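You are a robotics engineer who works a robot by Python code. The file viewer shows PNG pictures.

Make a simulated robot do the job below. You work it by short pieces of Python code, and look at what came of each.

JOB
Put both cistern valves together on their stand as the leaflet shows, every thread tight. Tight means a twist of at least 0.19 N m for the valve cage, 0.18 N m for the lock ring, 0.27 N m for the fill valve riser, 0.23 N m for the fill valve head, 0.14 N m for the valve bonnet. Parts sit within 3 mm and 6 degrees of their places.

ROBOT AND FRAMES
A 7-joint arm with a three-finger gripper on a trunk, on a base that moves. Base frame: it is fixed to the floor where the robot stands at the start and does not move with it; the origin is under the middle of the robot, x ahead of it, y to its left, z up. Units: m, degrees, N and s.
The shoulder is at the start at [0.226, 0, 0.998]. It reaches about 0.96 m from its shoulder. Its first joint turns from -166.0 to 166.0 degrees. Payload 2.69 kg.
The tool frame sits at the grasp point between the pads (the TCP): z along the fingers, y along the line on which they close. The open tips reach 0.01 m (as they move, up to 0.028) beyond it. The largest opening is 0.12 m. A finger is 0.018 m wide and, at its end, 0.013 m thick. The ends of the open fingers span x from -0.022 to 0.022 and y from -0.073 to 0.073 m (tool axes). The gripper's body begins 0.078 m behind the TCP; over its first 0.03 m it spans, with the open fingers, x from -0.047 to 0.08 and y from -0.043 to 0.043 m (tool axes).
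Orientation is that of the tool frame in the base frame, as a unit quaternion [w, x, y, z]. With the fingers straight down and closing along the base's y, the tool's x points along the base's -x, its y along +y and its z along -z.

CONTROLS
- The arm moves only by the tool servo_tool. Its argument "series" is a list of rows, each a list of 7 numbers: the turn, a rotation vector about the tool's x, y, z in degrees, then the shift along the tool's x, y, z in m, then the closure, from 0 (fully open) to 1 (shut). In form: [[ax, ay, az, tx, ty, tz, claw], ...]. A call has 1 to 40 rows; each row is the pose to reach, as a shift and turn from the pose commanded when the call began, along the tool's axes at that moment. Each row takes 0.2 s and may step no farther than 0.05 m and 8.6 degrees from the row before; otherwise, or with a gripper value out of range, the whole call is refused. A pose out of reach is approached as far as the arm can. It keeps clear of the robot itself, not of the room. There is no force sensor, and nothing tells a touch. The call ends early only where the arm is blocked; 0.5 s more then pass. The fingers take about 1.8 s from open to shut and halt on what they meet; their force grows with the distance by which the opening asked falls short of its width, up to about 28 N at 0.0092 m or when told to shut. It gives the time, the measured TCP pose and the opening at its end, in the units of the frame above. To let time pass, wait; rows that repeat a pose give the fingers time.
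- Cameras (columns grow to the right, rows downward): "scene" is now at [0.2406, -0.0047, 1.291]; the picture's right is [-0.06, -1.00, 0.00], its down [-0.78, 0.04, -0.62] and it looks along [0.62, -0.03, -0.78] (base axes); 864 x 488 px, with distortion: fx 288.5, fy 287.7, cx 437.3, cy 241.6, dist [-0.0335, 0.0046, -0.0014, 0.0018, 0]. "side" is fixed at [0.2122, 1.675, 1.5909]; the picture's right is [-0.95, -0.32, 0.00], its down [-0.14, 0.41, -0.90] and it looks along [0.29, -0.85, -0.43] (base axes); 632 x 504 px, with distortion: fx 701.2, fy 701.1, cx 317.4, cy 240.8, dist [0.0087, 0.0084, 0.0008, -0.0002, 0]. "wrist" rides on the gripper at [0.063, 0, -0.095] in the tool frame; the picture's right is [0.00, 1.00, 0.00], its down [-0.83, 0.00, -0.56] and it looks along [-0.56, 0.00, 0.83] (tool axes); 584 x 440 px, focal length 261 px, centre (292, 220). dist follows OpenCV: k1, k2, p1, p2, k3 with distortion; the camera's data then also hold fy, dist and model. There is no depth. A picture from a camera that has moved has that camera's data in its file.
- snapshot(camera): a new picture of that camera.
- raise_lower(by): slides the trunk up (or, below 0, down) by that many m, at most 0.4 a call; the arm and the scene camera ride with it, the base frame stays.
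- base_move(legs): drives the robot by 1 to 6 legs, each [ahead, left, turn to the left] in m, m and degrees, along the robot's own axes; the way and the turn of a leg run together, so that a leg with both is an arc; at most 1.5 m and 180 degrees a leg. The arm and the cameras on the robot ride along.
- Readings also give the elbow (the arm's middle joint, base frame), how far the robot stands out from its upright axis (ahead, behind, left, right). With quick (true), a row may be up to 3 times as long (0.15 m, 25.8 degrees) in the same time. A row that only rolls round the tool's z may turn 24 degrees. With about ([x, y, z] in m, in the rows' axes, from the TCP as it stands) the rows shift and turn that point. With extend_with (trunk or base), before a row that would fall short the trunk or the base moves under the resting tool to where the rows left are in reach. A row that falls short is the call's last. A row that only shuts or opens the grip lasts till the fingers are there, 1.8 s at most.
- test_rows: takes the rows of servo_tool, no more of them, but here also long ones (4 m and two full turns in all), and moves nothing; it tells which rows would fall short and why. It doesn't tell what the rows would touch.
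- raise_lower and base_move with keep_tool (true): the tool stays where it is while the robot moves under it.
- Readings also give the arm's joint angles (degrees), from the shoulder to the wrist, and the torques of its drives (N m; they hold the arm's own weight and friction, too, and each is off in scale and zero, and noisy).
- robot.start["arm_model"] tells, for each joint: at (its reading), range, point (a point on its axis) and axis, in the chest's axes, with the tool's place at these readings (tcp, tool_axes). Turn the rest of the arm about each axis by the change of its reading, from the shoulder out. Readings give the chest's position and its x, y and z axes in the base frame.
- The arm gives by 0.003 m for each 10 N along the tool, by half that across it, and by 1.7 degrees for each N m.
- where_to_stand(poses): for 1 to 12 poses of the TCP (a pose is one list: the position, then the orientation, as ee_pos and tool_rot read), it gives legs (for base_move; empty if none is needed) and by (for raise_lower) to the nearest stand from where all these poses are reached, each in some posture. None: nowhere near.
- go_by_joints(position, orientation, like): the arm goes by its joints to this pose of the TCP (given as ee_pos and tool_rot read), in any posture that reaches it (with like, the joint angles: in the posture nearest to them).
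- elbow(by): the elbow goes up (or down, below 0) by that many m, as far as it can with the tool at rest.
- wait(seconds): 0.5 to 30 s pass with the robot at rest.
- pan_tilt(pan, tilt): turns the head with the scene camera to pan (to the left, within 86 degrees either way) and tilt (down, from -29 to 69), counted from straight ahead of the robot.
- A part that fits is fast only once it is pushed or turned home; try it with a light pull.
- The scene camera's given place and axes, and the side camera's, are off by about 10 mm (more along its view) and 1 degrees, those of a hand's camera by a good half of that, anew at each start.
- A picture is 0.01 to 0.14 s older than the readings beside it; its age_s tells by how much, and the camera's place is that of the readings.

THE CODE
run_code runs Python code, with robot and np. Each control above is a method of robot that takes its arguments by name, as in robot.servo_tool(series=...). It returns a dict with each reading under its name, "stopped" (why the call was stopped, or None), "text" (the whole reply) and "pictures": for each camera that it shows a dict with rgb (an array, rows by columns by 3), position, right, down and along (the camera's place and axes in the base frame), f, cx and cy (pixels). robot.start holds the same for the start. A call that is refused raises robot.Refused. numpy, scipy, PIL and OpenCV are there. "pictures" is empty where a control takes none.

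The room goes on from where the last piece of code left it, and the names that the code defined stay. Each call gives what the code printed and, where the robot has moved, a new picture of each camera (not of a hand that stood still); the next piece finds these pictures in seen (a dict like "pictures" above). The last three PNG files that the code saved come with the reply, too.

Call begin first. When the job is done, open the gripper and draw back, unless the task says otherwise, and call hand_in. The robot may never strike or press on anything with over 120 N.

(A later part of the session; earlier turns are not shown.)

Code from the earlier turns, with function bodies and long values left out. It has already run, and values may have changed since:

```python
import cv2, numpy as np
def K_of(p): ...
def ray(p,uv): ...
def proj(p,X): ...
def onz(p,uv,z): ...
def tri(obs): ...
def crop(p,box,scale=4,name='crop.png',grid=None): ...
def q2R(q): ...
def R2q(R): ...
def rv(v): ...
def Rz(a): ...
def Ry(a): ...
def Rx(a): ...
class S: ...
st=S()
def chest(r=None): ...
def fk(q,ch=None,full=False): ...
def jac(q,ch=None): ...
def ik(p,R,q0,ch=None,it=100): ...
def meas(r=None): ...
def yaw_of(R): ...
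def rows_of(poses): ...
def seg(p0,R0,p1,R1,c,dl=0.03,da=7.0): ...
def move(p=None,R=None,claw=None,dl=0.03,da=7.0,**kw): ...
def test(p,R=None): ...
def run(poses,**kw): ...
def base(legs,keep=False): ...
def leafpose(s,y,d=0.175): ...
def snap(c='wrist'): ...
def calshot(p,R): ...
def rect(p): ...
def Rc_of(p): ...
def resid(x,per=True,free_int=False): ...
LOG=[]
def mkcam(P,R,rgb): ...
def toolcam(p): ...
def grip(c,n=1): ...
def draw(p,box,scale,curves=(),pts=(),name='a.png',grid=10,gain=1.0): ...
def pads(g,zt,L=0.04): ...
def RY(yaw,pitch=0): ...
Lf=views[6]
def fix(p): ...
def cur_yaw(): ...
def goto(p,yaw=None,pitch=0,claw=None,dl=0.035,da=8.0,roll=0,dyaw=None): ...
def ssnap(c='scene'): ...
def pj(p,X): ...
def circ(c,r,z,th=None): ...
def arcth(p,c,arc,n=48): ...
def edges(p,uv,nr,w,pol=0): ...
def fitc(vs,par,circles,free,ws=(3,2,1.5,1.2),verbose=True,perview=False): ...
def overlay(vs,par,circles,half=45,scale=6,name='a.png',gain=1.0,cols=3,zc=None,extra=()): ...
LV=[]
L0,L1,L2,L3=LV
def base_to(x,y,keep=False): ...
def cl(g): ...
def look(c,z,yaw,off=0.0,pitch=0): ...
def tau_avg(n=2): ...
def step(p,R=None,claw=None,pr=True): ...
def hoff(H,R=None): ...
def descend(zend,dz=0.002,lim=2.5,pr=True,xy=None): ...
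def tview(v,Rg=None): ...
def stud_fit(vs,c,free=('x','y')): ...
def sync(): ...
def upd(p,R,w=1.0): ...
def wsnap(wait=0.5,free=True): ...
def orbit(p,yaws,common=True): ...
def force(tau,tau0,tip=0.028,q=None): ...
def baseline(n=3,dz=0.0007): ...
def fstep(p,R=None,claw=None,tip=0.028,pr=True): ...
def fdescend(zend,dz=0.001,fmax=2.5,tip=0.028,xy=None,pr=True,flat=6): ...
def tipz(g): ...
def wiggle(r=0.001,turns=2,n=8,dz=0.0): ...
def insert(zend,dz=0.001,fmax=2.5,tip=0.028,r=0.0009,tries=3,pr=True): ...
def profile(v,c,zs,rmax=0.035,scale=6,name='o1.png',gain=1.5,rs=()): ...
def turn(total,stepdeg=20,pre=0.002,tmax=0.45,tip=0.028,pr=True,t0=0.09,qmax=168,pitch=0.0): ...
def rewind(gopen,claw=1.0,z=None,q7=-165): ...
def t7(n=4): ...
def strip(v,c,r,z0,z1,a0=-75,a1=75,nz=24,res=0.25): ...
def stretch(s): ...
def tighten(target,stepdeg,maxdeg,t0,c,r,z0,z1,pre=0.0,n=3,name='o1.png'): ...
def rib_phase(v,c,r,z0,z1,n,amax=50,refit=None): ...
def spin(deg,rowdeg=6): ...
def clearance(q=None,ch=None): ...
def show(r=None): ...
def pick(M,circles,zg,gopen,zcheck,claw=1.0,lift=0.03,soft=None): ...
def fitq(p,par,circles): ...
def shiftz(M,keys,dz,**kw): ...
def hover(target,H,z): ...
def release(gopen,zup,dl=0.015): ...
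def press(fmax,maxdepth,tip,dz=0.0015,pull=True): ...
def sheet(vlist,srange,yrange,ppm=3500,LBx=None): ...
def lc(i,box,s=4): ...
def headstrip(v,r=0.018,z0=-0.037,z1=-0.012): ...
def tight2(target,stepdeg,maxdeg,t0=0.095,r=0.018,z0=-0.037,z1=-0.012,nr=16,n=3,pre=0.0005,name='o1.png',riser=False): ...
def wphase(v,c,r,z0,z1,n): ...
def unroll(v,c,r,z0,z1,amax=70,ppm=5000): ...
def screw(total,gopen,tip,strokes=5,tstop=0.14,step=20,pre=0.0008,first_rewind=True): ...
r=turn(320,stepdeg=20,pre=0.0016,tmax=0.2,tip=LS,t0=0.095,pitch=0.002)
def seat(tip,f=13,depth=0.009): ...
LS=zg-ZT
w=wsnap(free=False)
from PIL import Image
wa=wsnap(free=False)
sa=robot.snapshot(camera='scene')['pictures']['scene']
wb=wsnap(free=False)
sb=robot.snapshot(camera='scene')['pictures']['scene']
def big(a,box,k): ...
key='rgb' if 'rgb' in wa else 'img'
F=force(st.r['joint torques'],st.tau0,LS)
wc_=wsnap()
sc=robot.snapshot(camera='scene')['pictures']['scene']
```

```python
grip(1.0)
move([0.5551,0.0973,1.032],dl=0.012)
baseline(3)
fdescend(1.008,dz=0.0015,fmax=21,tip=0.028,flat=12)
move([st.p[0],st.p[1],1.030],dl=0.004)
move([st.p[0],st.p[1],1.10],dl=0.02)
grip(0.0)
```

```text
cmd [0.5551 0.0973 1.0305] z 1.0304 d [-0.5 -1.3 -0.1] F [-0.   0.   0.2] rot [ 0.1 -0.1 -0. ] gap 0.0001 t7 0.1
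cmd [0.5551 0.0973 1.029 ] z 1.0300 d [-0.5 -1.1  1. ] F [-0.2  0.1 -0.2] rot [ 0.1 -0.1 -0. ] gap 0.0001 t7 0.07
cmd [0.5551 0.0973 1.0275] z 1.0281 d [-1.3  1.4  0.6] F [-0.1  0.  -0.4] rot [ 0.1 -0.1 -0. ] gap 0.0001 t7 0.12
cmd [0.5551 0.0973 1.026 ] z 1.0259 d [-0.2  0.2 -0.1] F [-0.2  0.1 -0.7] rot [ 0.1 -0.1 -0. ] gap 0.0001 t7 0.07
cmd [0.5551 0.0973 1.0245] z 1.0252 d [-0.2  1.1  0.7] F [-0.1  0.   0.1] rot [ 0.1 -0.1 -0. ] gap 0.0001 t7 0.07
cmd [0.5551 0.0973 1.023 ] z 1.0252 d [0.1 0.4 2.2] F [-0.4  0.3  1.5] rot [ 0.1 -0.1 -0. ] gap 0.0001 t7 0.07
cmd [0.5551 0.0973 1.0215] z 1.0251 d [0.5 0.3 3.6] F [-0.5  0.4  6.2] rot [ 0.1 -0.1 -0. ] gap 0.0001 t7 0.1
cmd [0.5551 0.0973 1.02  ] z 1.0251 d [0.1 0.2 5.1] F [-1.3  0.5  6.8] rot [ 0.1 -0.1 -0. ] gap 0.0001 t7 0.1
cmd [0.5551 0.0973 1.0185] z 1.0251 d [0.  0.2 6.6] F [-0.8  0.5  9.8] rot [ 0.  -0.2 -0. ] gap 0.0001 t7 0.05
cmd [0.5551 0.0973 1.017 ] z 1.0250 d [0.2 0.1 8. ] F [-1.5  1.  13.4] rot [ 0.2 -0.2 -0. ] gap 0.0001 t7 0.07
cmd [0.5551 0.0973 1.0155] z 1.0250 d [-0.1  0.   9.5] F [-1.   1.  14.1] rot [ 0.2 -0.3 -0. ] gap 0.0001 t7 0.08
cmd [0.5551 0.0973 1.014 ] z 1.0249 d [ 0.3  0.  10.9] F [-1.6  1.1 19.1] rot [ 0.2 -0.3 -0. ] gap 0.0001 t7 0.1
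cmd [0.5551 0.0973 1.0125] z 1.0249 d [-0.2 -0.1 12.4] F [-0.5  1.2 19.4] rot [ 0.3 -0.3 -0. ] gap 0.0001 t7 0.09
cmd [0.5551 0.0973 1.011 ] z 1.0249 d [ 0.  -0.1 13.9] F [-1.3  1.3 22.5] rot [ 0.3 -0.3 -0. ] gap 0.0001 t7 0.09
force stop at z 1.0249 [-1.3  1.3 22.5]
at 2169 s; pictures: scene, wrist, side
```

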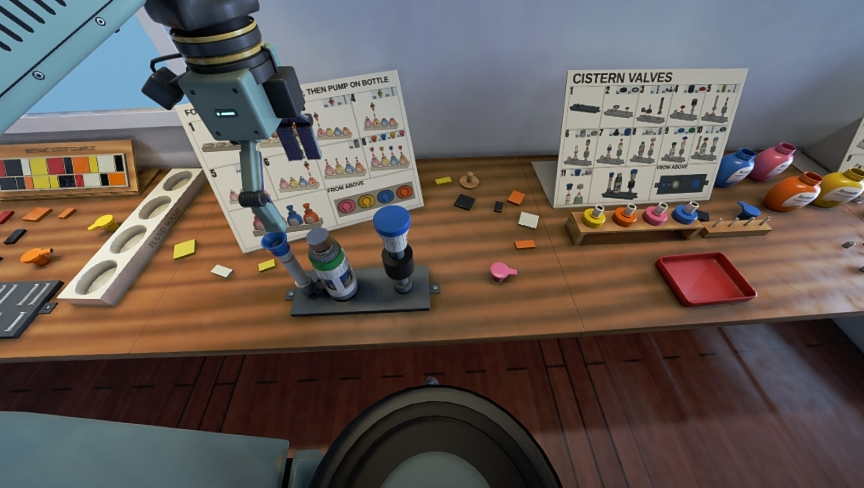

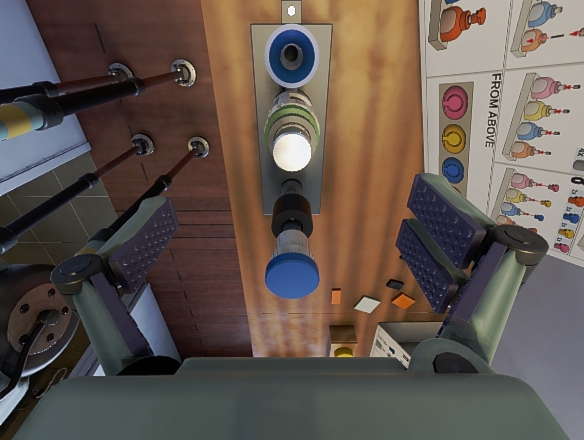

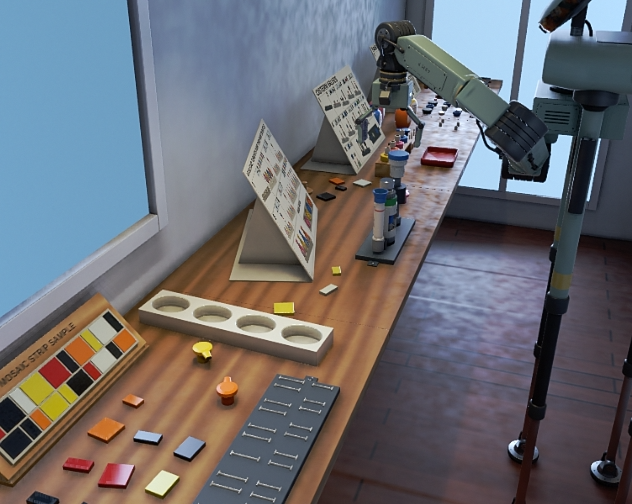

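```python
import os,glob,time
print(os.getcwd())
for f in sorted(glob.glob('*.png')+glob.glob('*.jpg'),key=os.path.getmtime): print(f,Image.open(f).size)
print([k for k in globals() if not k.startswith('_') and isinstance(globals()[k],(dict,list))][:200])
print(robot.start['pictures'].keys())
print(st.r['joint angles'],st.r['robot x, y, heading'])
print(len(LOG))
for i,c_ in enumerate(LOG[:40]): print(i,round(c_['t']),c_['tcp'][0].round(3),c_['tcp'][1][:,2].round(2))
```

```text
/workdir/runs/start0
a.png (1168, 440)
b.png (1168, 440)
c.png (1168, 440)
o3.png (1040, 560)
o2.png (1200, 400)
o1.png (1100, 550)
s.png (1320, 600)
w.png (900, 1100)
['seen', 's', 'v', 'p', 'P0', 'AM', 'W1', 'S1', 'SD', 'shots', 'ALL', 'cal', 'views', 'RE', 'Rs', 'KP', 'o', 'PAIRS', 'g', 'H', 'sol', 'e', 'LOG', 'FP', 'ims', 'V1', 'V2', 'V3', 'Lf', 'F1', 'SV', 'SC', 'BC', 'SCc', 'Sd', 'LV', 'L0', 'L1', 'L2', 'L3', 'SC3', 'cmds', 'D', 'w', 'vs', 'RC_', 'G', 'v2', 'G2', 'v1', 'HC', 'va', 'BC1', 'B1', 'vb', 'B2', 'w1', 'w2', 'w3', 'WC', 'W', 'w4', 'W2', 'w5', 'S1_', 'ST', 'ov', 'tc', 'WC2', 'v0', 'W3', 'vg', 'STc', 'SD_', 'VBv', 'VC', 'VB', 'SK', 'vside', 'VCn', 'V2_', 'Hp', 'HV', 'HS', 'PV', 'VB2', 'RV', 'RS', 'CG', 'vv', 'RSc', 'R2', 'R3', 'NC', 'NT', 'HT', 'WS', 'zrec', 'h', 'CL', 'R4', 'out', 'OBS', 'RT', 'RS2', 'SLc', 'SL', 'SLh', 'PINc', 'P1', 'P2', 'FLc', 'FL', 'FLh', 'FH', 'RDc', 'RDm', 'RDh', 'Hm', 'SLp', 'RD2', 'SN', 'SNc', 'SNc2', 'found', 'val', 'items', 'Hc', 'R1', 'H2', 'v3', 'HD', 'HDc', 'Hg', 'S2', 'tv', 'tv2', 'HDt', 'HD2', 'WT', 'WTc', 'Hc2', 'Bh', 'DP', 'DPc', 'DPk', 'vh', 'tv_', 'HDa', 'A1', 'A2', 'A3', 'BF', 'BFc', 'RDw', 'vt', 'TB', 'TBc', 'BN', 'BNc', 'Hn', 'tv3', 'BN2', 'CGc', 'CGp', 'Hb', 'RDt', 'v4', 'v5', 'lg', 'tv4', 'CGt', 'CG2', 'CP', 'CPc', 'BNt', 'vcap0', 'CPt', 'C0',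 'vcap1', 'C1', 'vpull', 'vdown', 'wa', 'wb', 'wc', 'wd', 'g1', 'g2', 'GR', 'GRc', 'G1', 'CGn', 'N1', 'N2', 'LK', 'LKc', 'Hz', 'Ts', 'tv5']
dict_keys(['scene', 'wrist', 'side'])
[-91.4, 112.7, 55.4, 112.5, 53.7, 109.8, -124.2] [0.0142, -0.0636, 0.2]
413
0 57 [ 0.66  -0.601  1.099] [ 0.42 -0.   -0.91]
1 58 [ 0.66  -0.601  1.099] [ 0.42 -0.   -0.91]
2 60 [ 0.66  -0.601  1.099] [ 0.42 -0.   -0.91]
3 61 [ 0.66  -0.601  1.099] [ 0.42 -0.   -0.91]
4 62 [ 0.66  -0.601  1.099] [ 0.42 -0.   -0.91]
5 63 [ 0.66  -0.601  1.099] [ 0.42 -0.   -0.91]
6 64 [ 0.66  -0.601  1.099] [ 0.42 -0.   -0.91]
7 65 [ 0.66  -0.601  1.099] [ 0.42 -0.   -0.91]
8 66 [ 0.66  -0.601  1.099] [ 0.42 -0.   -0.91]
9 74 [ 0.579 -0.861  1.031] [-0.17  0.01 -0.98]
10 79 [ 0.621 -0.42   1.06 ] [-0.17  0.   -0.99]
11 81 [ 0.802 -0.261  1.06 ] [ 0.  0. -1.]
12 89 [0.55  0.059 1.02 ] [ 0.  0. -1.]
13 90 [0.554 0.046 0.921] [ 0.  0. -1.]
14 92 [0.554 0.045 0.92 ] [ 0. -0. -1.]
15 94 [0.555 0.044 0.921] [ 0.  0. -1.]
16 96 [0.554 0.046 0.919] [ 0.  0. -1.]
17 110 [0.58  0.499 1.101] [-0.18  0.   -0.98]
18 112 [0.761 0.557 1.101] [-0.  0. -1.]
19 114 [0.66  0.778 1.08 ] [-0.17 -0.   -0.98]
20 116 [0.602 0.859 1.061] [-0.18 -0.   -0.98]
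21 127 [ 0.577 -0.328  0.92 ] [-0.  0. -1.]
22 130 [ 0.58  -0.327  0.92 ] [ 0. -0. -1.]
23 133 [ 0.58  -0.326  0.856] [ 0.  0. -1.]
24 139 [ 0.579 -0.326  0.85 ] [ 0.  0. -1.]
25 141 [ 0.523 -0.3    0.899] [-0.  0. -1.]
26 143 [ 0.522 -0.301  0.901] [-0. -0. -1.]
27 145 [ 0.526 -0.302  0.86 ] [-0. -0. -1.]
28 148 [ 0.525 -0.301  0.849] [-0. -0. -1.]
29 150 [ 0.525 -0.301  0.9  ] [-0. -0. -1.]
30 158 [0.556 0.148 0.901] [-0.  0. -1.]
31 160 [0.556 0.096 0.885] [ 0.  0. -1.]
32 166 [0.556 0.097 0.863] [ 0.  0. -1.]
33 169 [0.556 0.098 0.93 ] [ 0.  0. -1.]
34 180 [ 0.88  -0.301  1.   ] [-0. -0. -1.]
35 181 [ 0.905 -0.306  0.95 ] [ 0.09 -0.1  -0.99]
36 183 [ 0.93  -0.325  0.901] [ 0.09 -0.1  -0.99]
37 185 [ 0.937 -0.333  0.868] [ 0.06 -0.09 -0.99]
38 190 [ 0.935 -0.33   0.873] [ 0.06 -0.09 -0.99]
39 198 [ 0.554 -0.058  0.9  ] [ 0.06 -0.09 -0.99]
at 2169 s; pictures: none, as the robot has not moved
```

```python
def im(c_): return c_['rgb'] if 'rgb' in c_ else c_['img']
Image.fromarray(im(LOG[0])).resize((1752,1320),Image.LANCZOS).save('a.png')
for n in ('L0','L1','L2','L3','Lf','LV'):
    o_=globals()[n]; print(n,type(o_),len(o_), (list(o_.keys())[:12] if isinstance(o_,dict) else type(o_[0])))
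sc=robot.snapshot(camera='scene')['pictures']['scene']
Image.fromarray(big(sc['rgb'],(250,195,450,325),7)).save('s.png')
```

```text
L0 <class 'dict'> 18 ['position', 'right', 'down', 'along', 'f', 'cx', 'cy', 'rgb', 'tcp', 'gap', 'q', 'cmd']
L1 <class 'dict'> 19 ['position', 'right', 'down', 'along', 'f', 'cx', 'cy', 'rgb', 'tcp', 'gap', 'q', 'cmd']
L2 <class 'dict'> 19 ['position', 'right', 'down', 'along', 'f', 'cx', 'cy', 'rgb', 'tcp', 'gap', 'q', 'cmd']
L3 <class 'dict'> 18 ['position', 'right', 'down', 'along', 'f', 'cx', 'cy', 'rgb', 'tcp', 'gap', 'q', 'cmd']
Lf <class 'dict'> 14 ['position', 'right', 'down', 'along', 'f', 'cx', 'cy', 'age_s', 'rgb', 'tcp', 'base', 'q']
LV <class 'list'> 4 <class 'dict'>
at 2169 s; pictures: a.png, s.png
```

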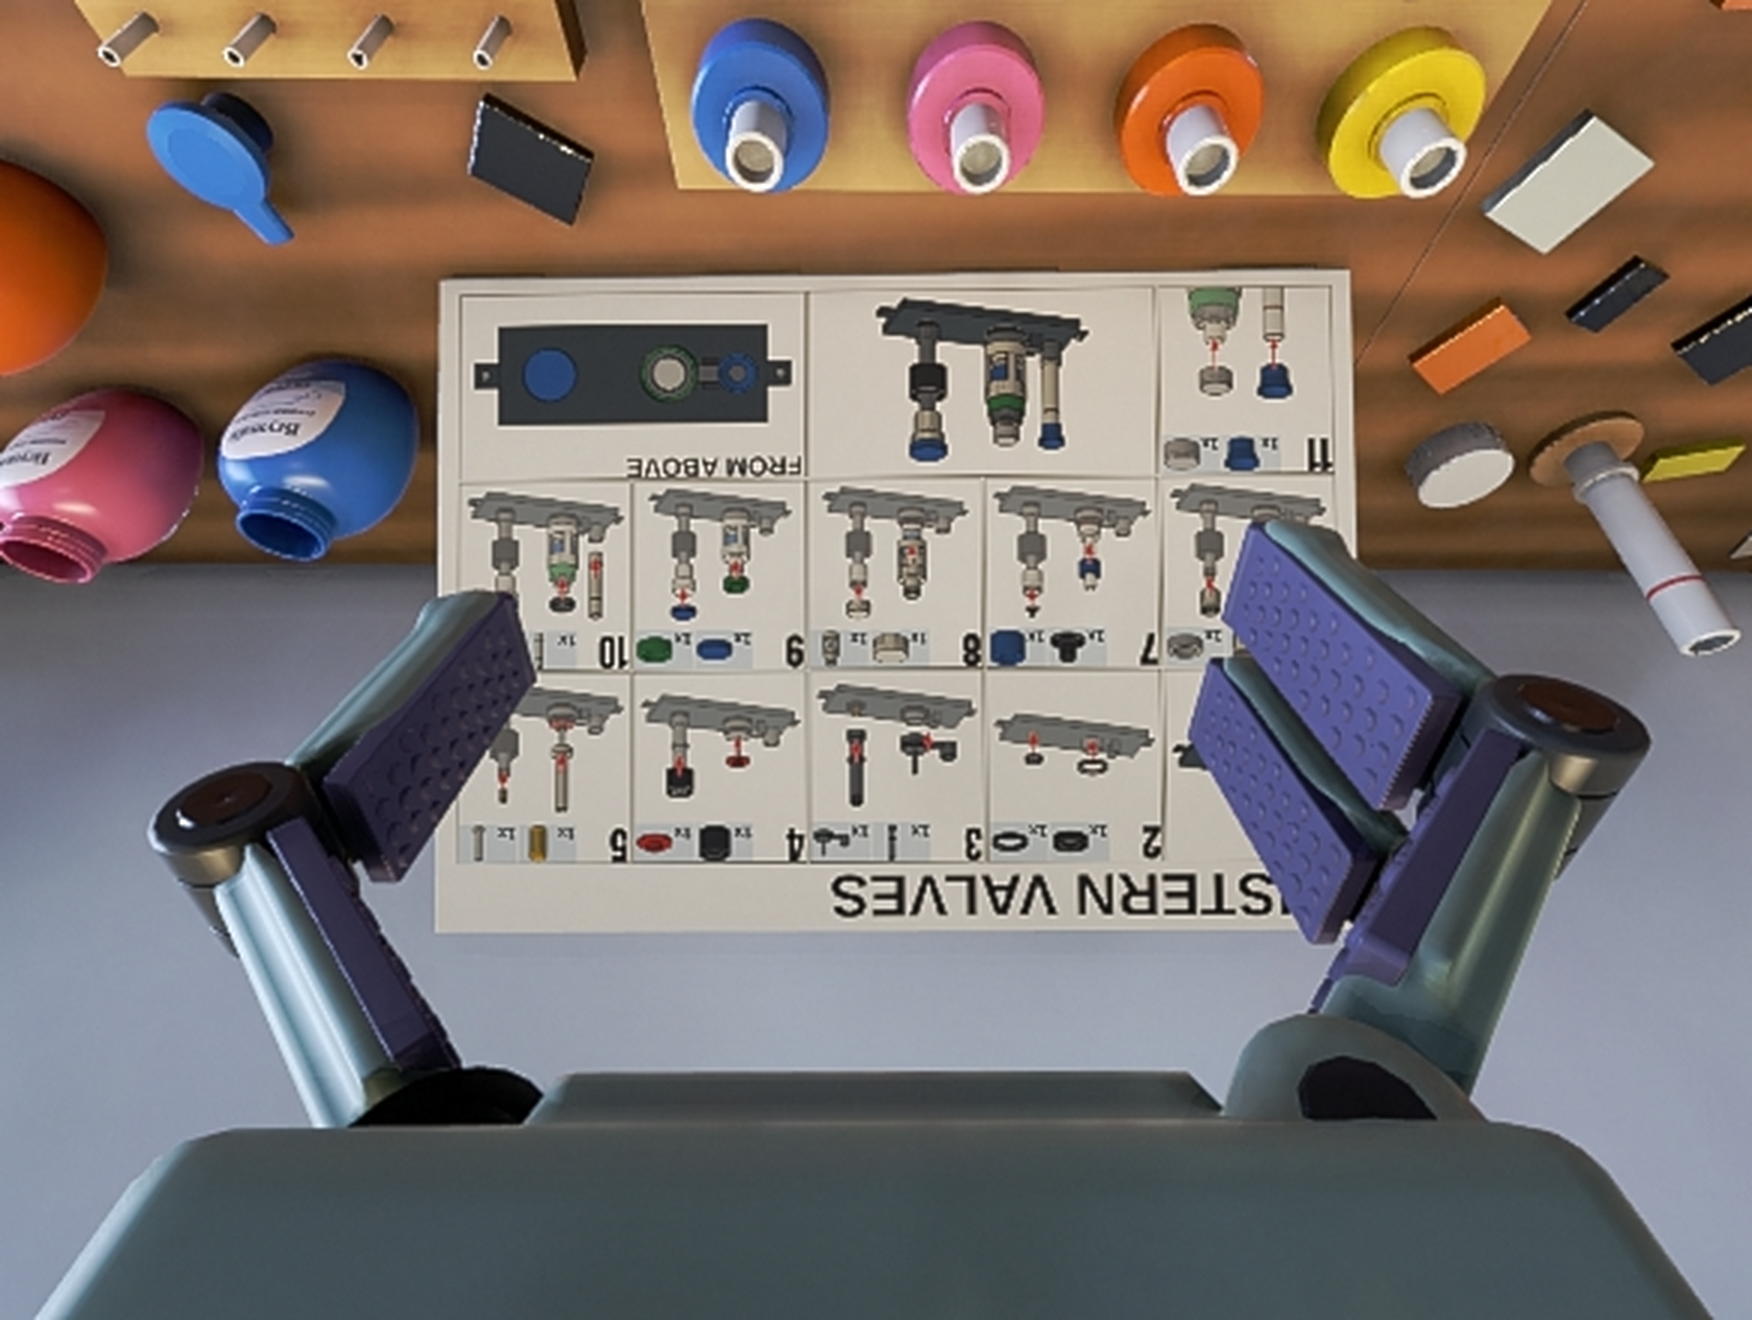

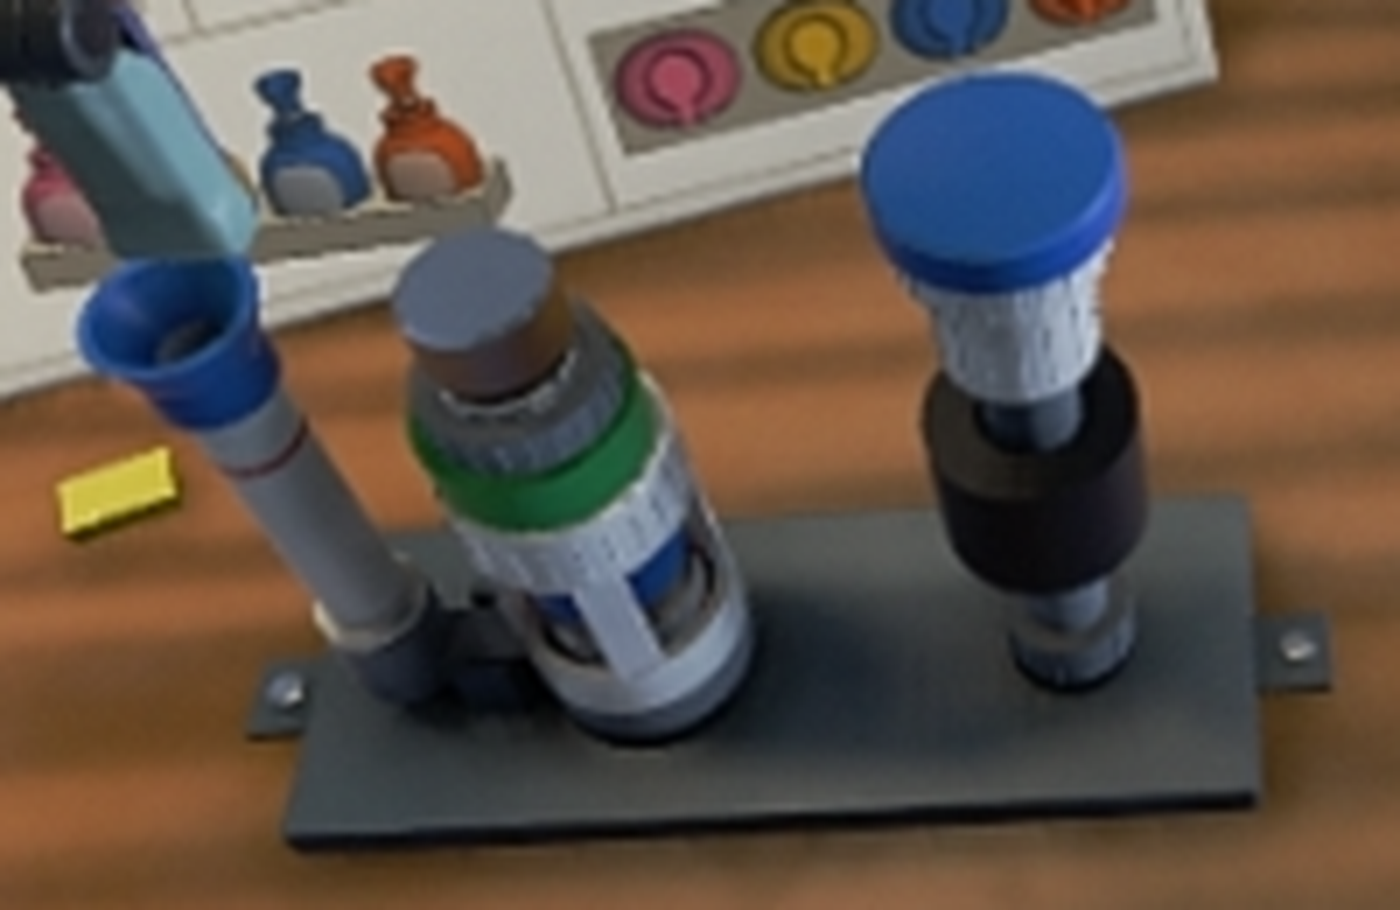

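```python
for c_ in [L0,L1,L2,L3,Lf]+LV: print(np.round(c_['position'],3),np.round(c_['along'],2))
Image.fromarray(np.vstack([np.hstack([im(c_)[::-1,::-1] for c_ in LV[:2]]),np.hstack([im(c_)[::-1,::-1] for c_ in LV[2:]])])).save('a.png')
Image.fromarray(np.vstack([np.hstack([im(c_)[::-1,::-1] for c_ in (L0,L1)]),np.hstack([im(c_)[::-1,::-1] for c_ in (L2,L3)])])).save('b.png')
```

```text
[0.527 0.499 1.218] [ 0.4   0.01 -0.92]
[0.688 0.557 1.208] [ 0.55  0.01 -0.84]
[0.607 0.777 1.198] [ 0.4   0.01 -0.92]
[0.549 0.859 1.178] [ 0.4   0.01 -0.92]
[ 0.68  -0.6    1.117] [ 0.87  0.01 -0.49]
[0.527 0.499 1.218] [ 0.4   0.01 -0.92]
[0.688 0.557 1.208] [ 0.55  0.01 -0.84]
[0.607 0.777 1.198] [ 0.4   0.01 -0.92]
[0.549 0.859 1.178] [ 0.4   0.01 -0.92]
at 2169 s; pictures: a.png, b.png
```

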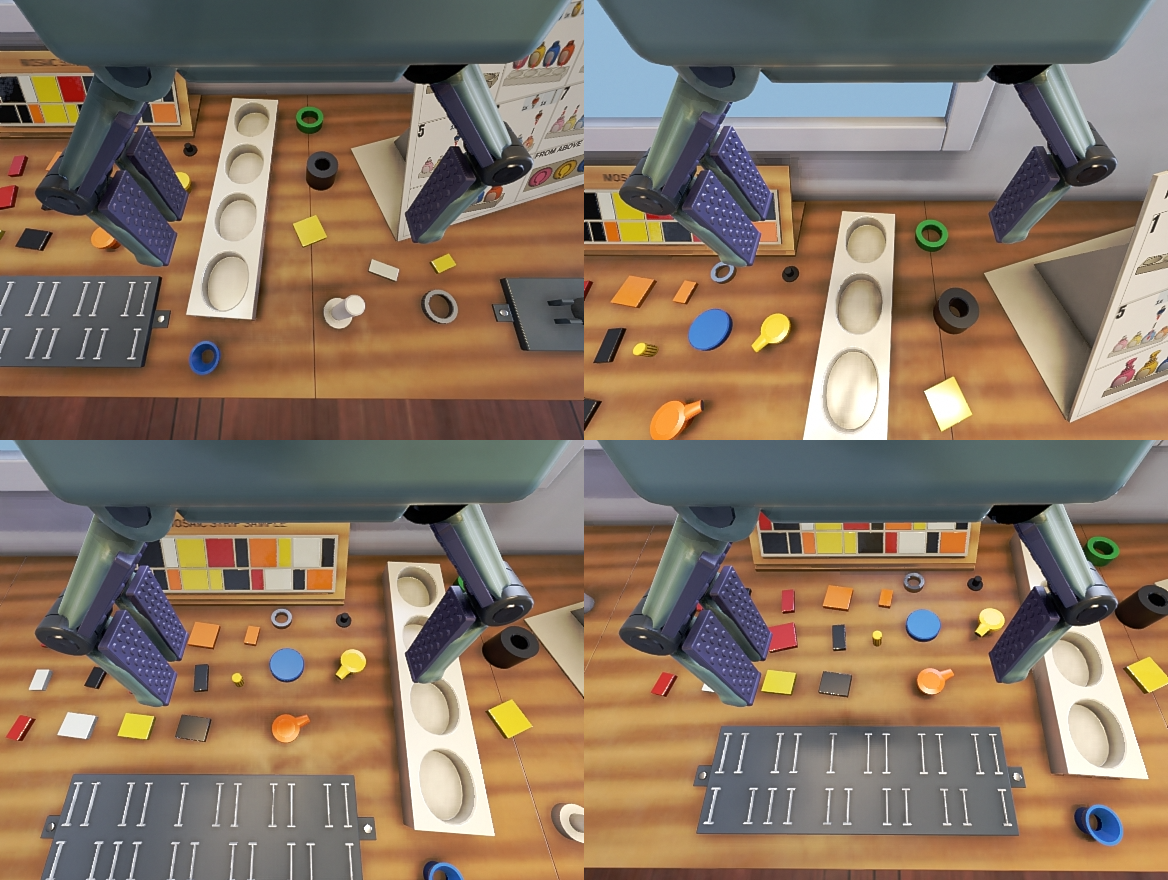

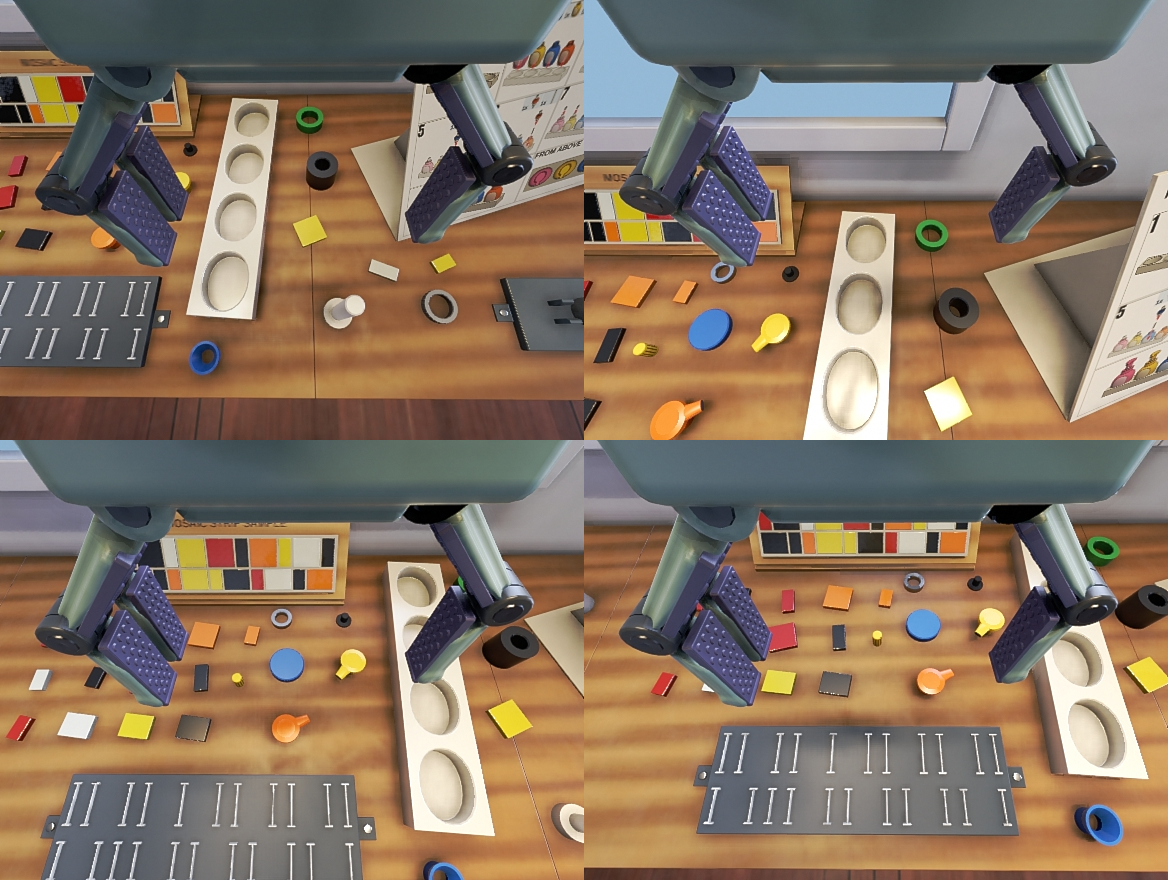

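```python
a_=im(Lf)[::-1,::-1]
Image.fromarray(a_).resize((1752,1320),Image.LANCZOS).save('a.png')
sd=robot.snapshot(camera='side')['pictures']['side']
Image.fromarray(np.hstack([robot.start['pictures']['side']['rgb'],sd['rgb']])).resize((1896,756),Image.LANCZOS).save('b.png')
for i,c_ in enumerate(LOG):
    if c_['along'][0]>0.7 and c_['position'][1]<-0.4: print(i,c_['position'].round(3),c_['along'].round(2))
for n in ('shots','ALL','views','SV','ims'):
    o_=globals()[n]; print(n,type(o_),len(o_))
```

```text
0 [ 0.549 -0.601  1.165] [ 0.85  0.01 -0.52]
1 [ 0.549 -0.601  1.165] [ 0.85  0.01 -0.52]
2 [ 0.549 -0.601  1.165] [ 0.85  0.01 -0.52]
3 [ 0.549 -0.601  1.165] [ 0.85  0.01 -0.52]
4 [ 0.549 -0.601  1.165] [ 0.85  0.01 -0.52]
5 [ 0.549 -0.601  1.165] [ 0.85  0.01 -0.52]
6 [ 0.549 -0.601  1.165] [ 0.85  0.01 -0.52]
7 [ 0.549 -0.601  1.165] [ 0.85  0.01 -0.52]
8 [ 0.549 -0.601  1.165] [ 0.85  0.01 -0.52]
shots <class 'dict'> 6
ALL <class 'list'> 19
views <class 'list'> 19
SV <class 'list'> 5
ims <class 'list'> 4
at 2169 s; pictures: a.png, b.png
```

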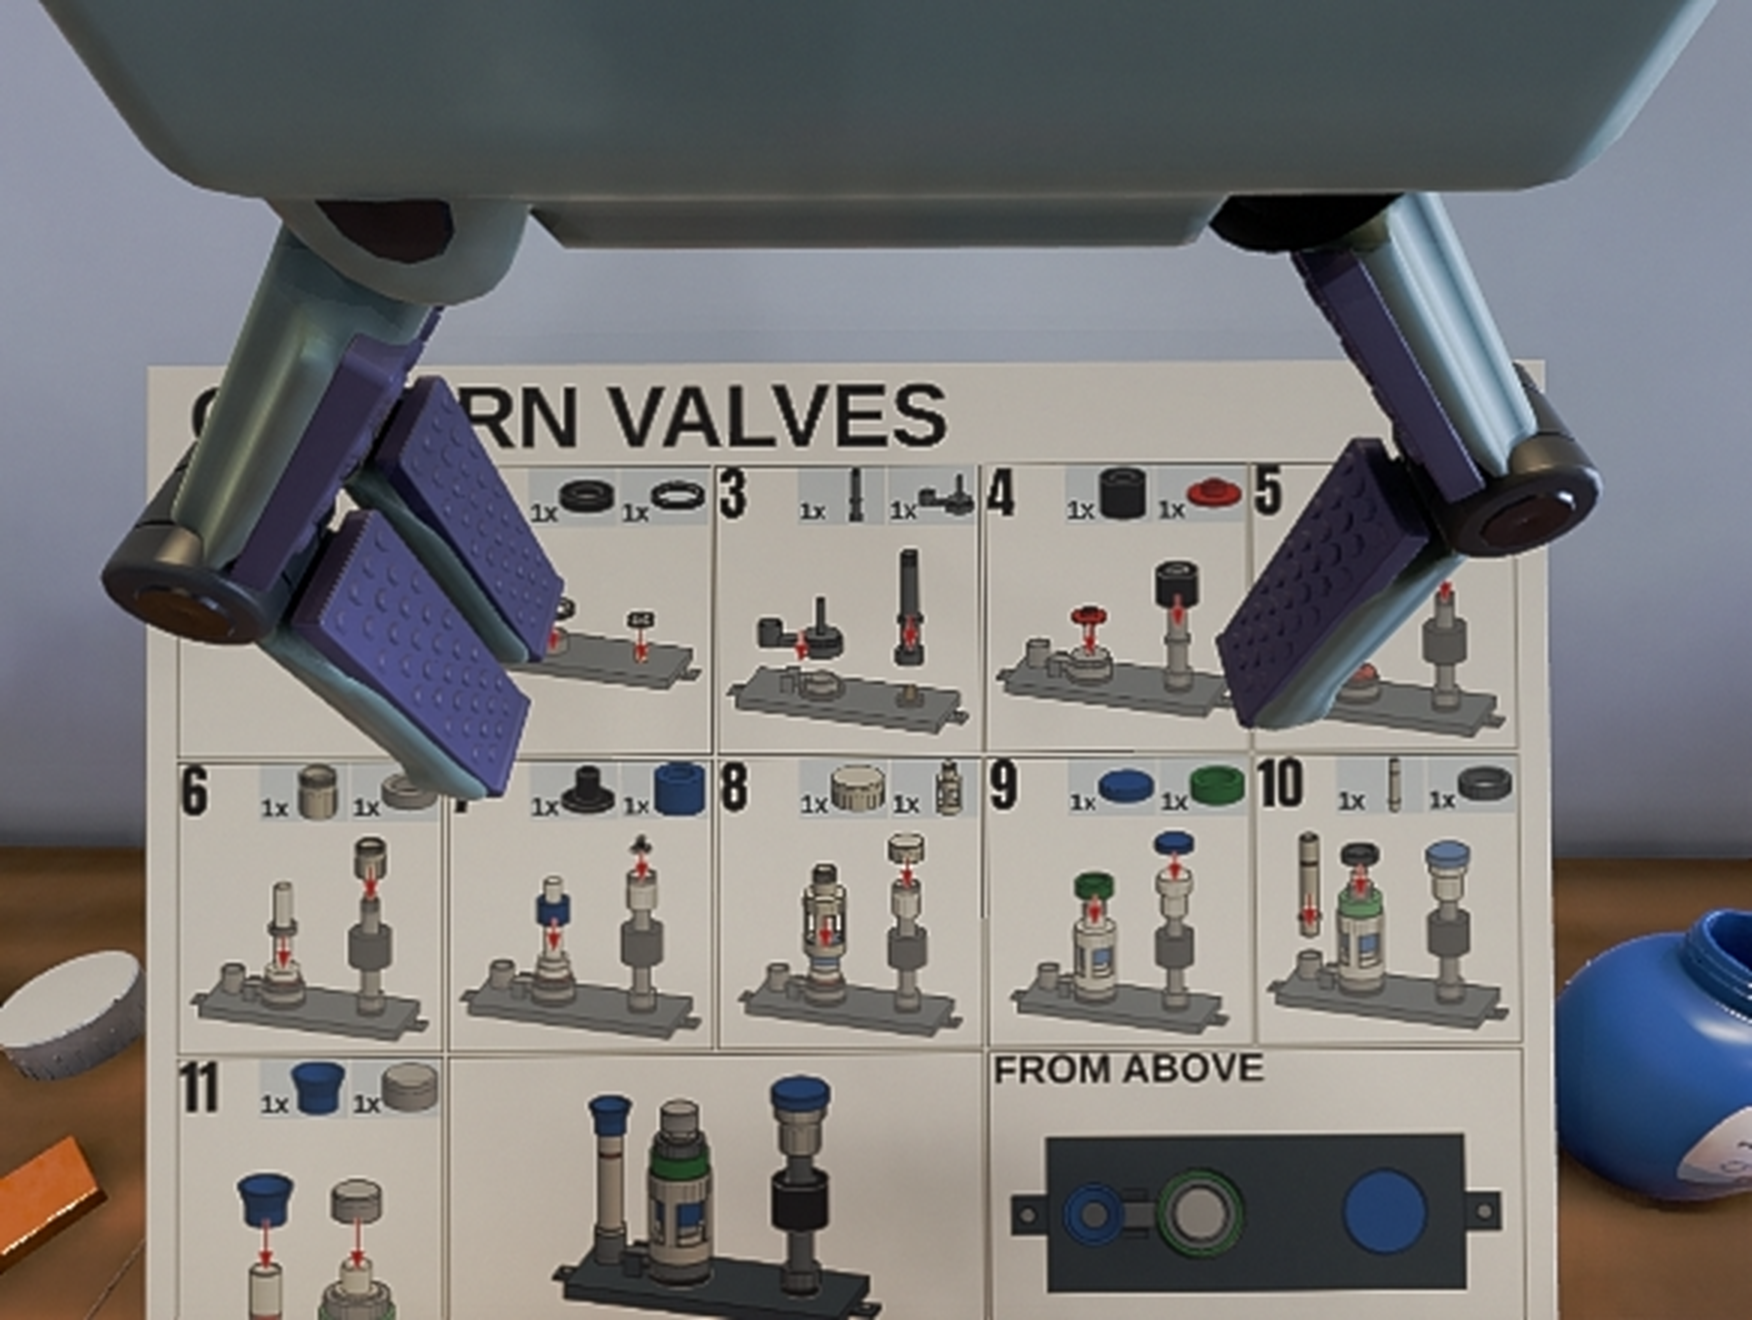

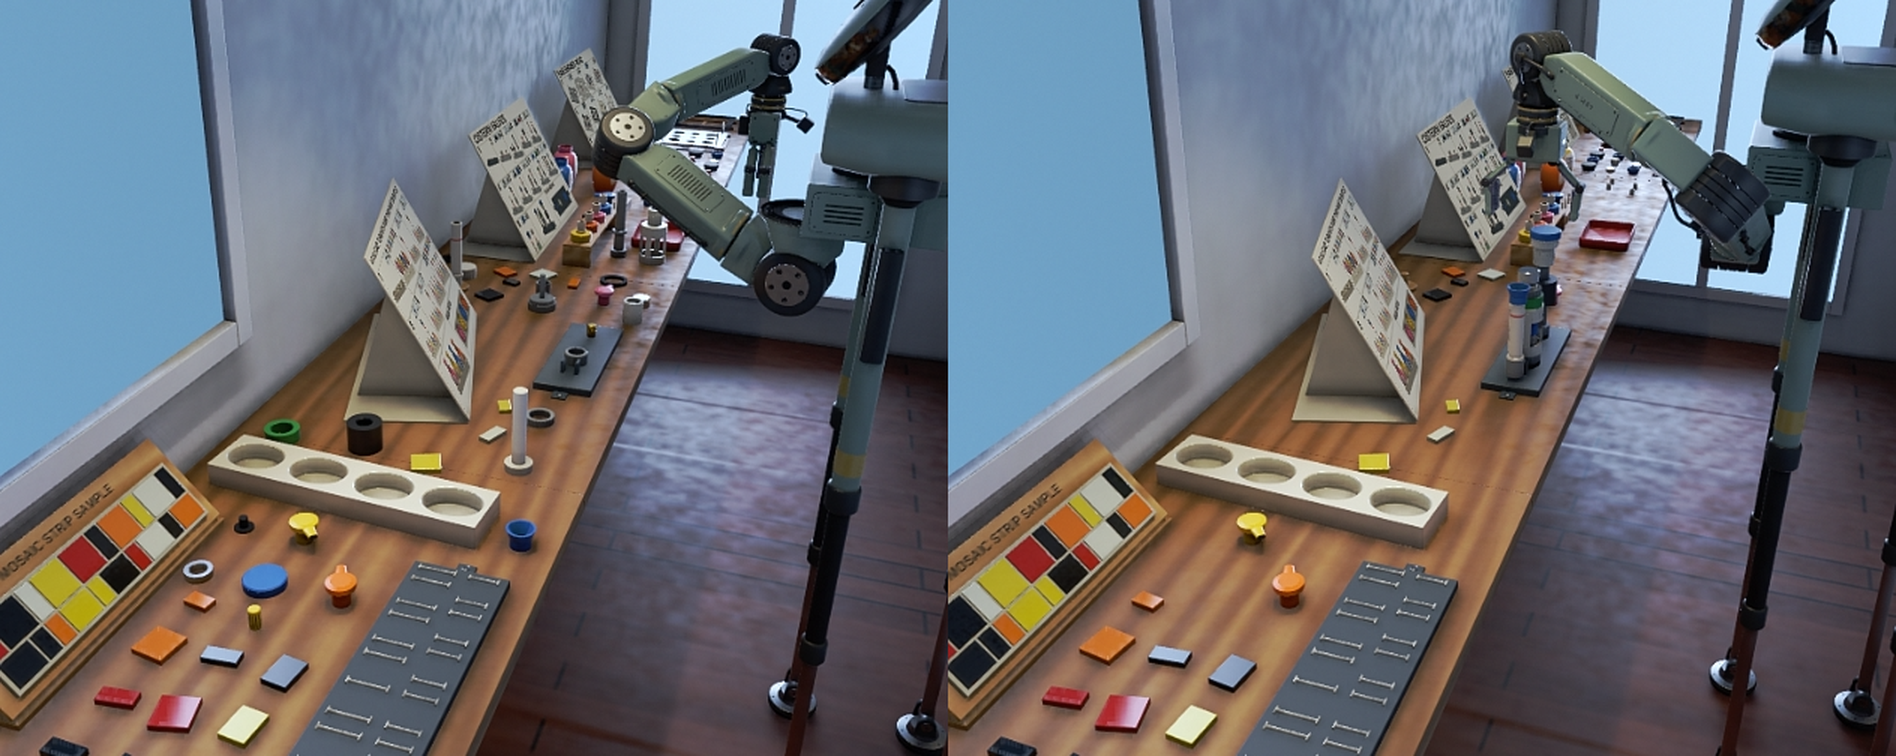

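```python
move([0.555,0.10,1.15],dl=0.025)
r=move([0.48,0.22,1.17],dl=0.025)
print(r['stopped'],r['ee_pos'],r['finger_gap'],r['joint angles'])
robot.wait(seconds=2)
sc2=robot.snapshot(camera='scene')['pictures']['scene']
Image.fromarray(big(sc2['rgb'],(250,195,450,325),7)).save('s.png')
Image.fromarray(np.vstack([robot.start['pictures']['scene']['rgb'],sc2['rgb']])).resize((1296,1464),Image.LANCZOS).save('b.png')
```

```text
STOPPED: None [('out of reach, approached as far as the arm can', "row 3 (row 3: the arm would meet the robot's body; short by 0.019 m and 0.0 degrees)")]
Traceback (most recent call last):
  File "code196", line 1, in <module>
    move([0.555,0.10,1.15],dl=0.025)
    ~~~~^^^^^^^^^^^^^^^^^^^^^^^^^^^^
  File "code3", line 73, in move
    return run(seg(st.p,st.R,p,R,st.claw if claw is None else claw,dl,da),**kw)
  File "code6", line 9, in run
    print('STOPPED:',r['stopped'],short); sync(); st.bad=True; raise RuntimeError('move did not finish')
                                                               ^^^^^^^^^^^^^^^^^^^^^^^^^^^^^^^^^^^^^^^^^
RuntimeError: move did not finish
at 2169 s; pictures: scene, wrist, side
```

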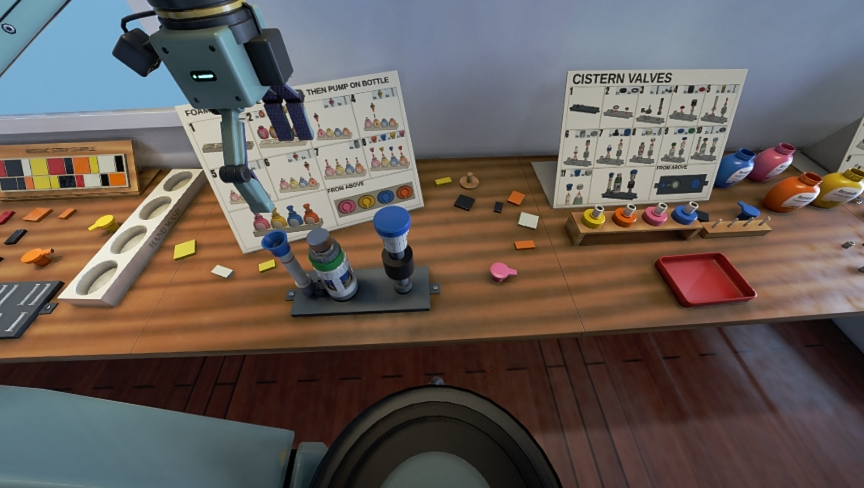

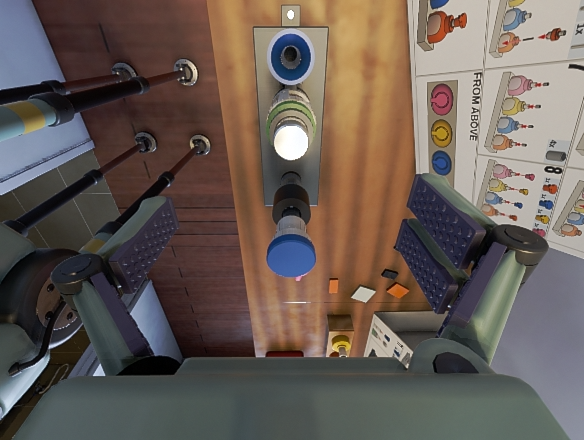

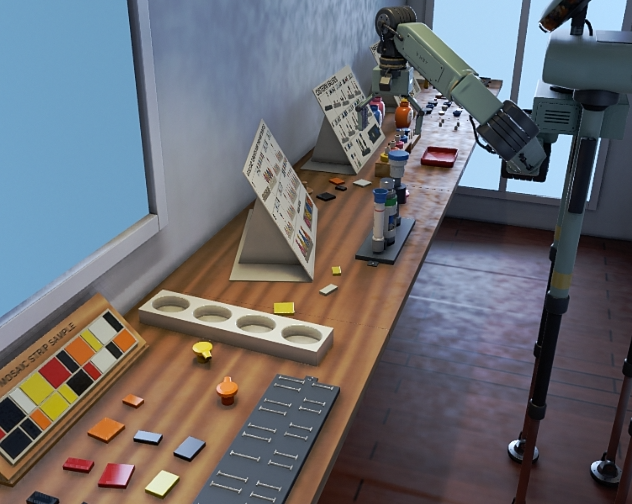

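```python
try:
    r=robot.raise_lower(by=0.08); print(r['stopped'],r['ee_pos'],r['finger_gap'],r['joint angles'])
except robot.Refused as e: print('refused',e)
r=robot.wait(seconds=2); print(r['ee_pos'],r['finger_gap'])
sc2=robot.snapshot(camera='scene')['pictures']['scene']
Image.fromarray(big(sc2['rgb'],(250,215,450,365),7)).save('s.png')
Image.fromarray(np.vstack([robot.start['pictures']['scene']['rgb'],sc2['rgb']])).resize((1296,1464),Image.LANCZOS).save('b.png')
```

```text
None [0.5549, 0.0983, 1.1281] 0.1196 [-88.4, 112.2, 52.1, 108.5, 53.7, 114.9, -125.5]
[0.5549, 0.0983, 1.1282] 0.1196
at 2172 s; pictures: scene, wrist, side, s.png, b.png
```

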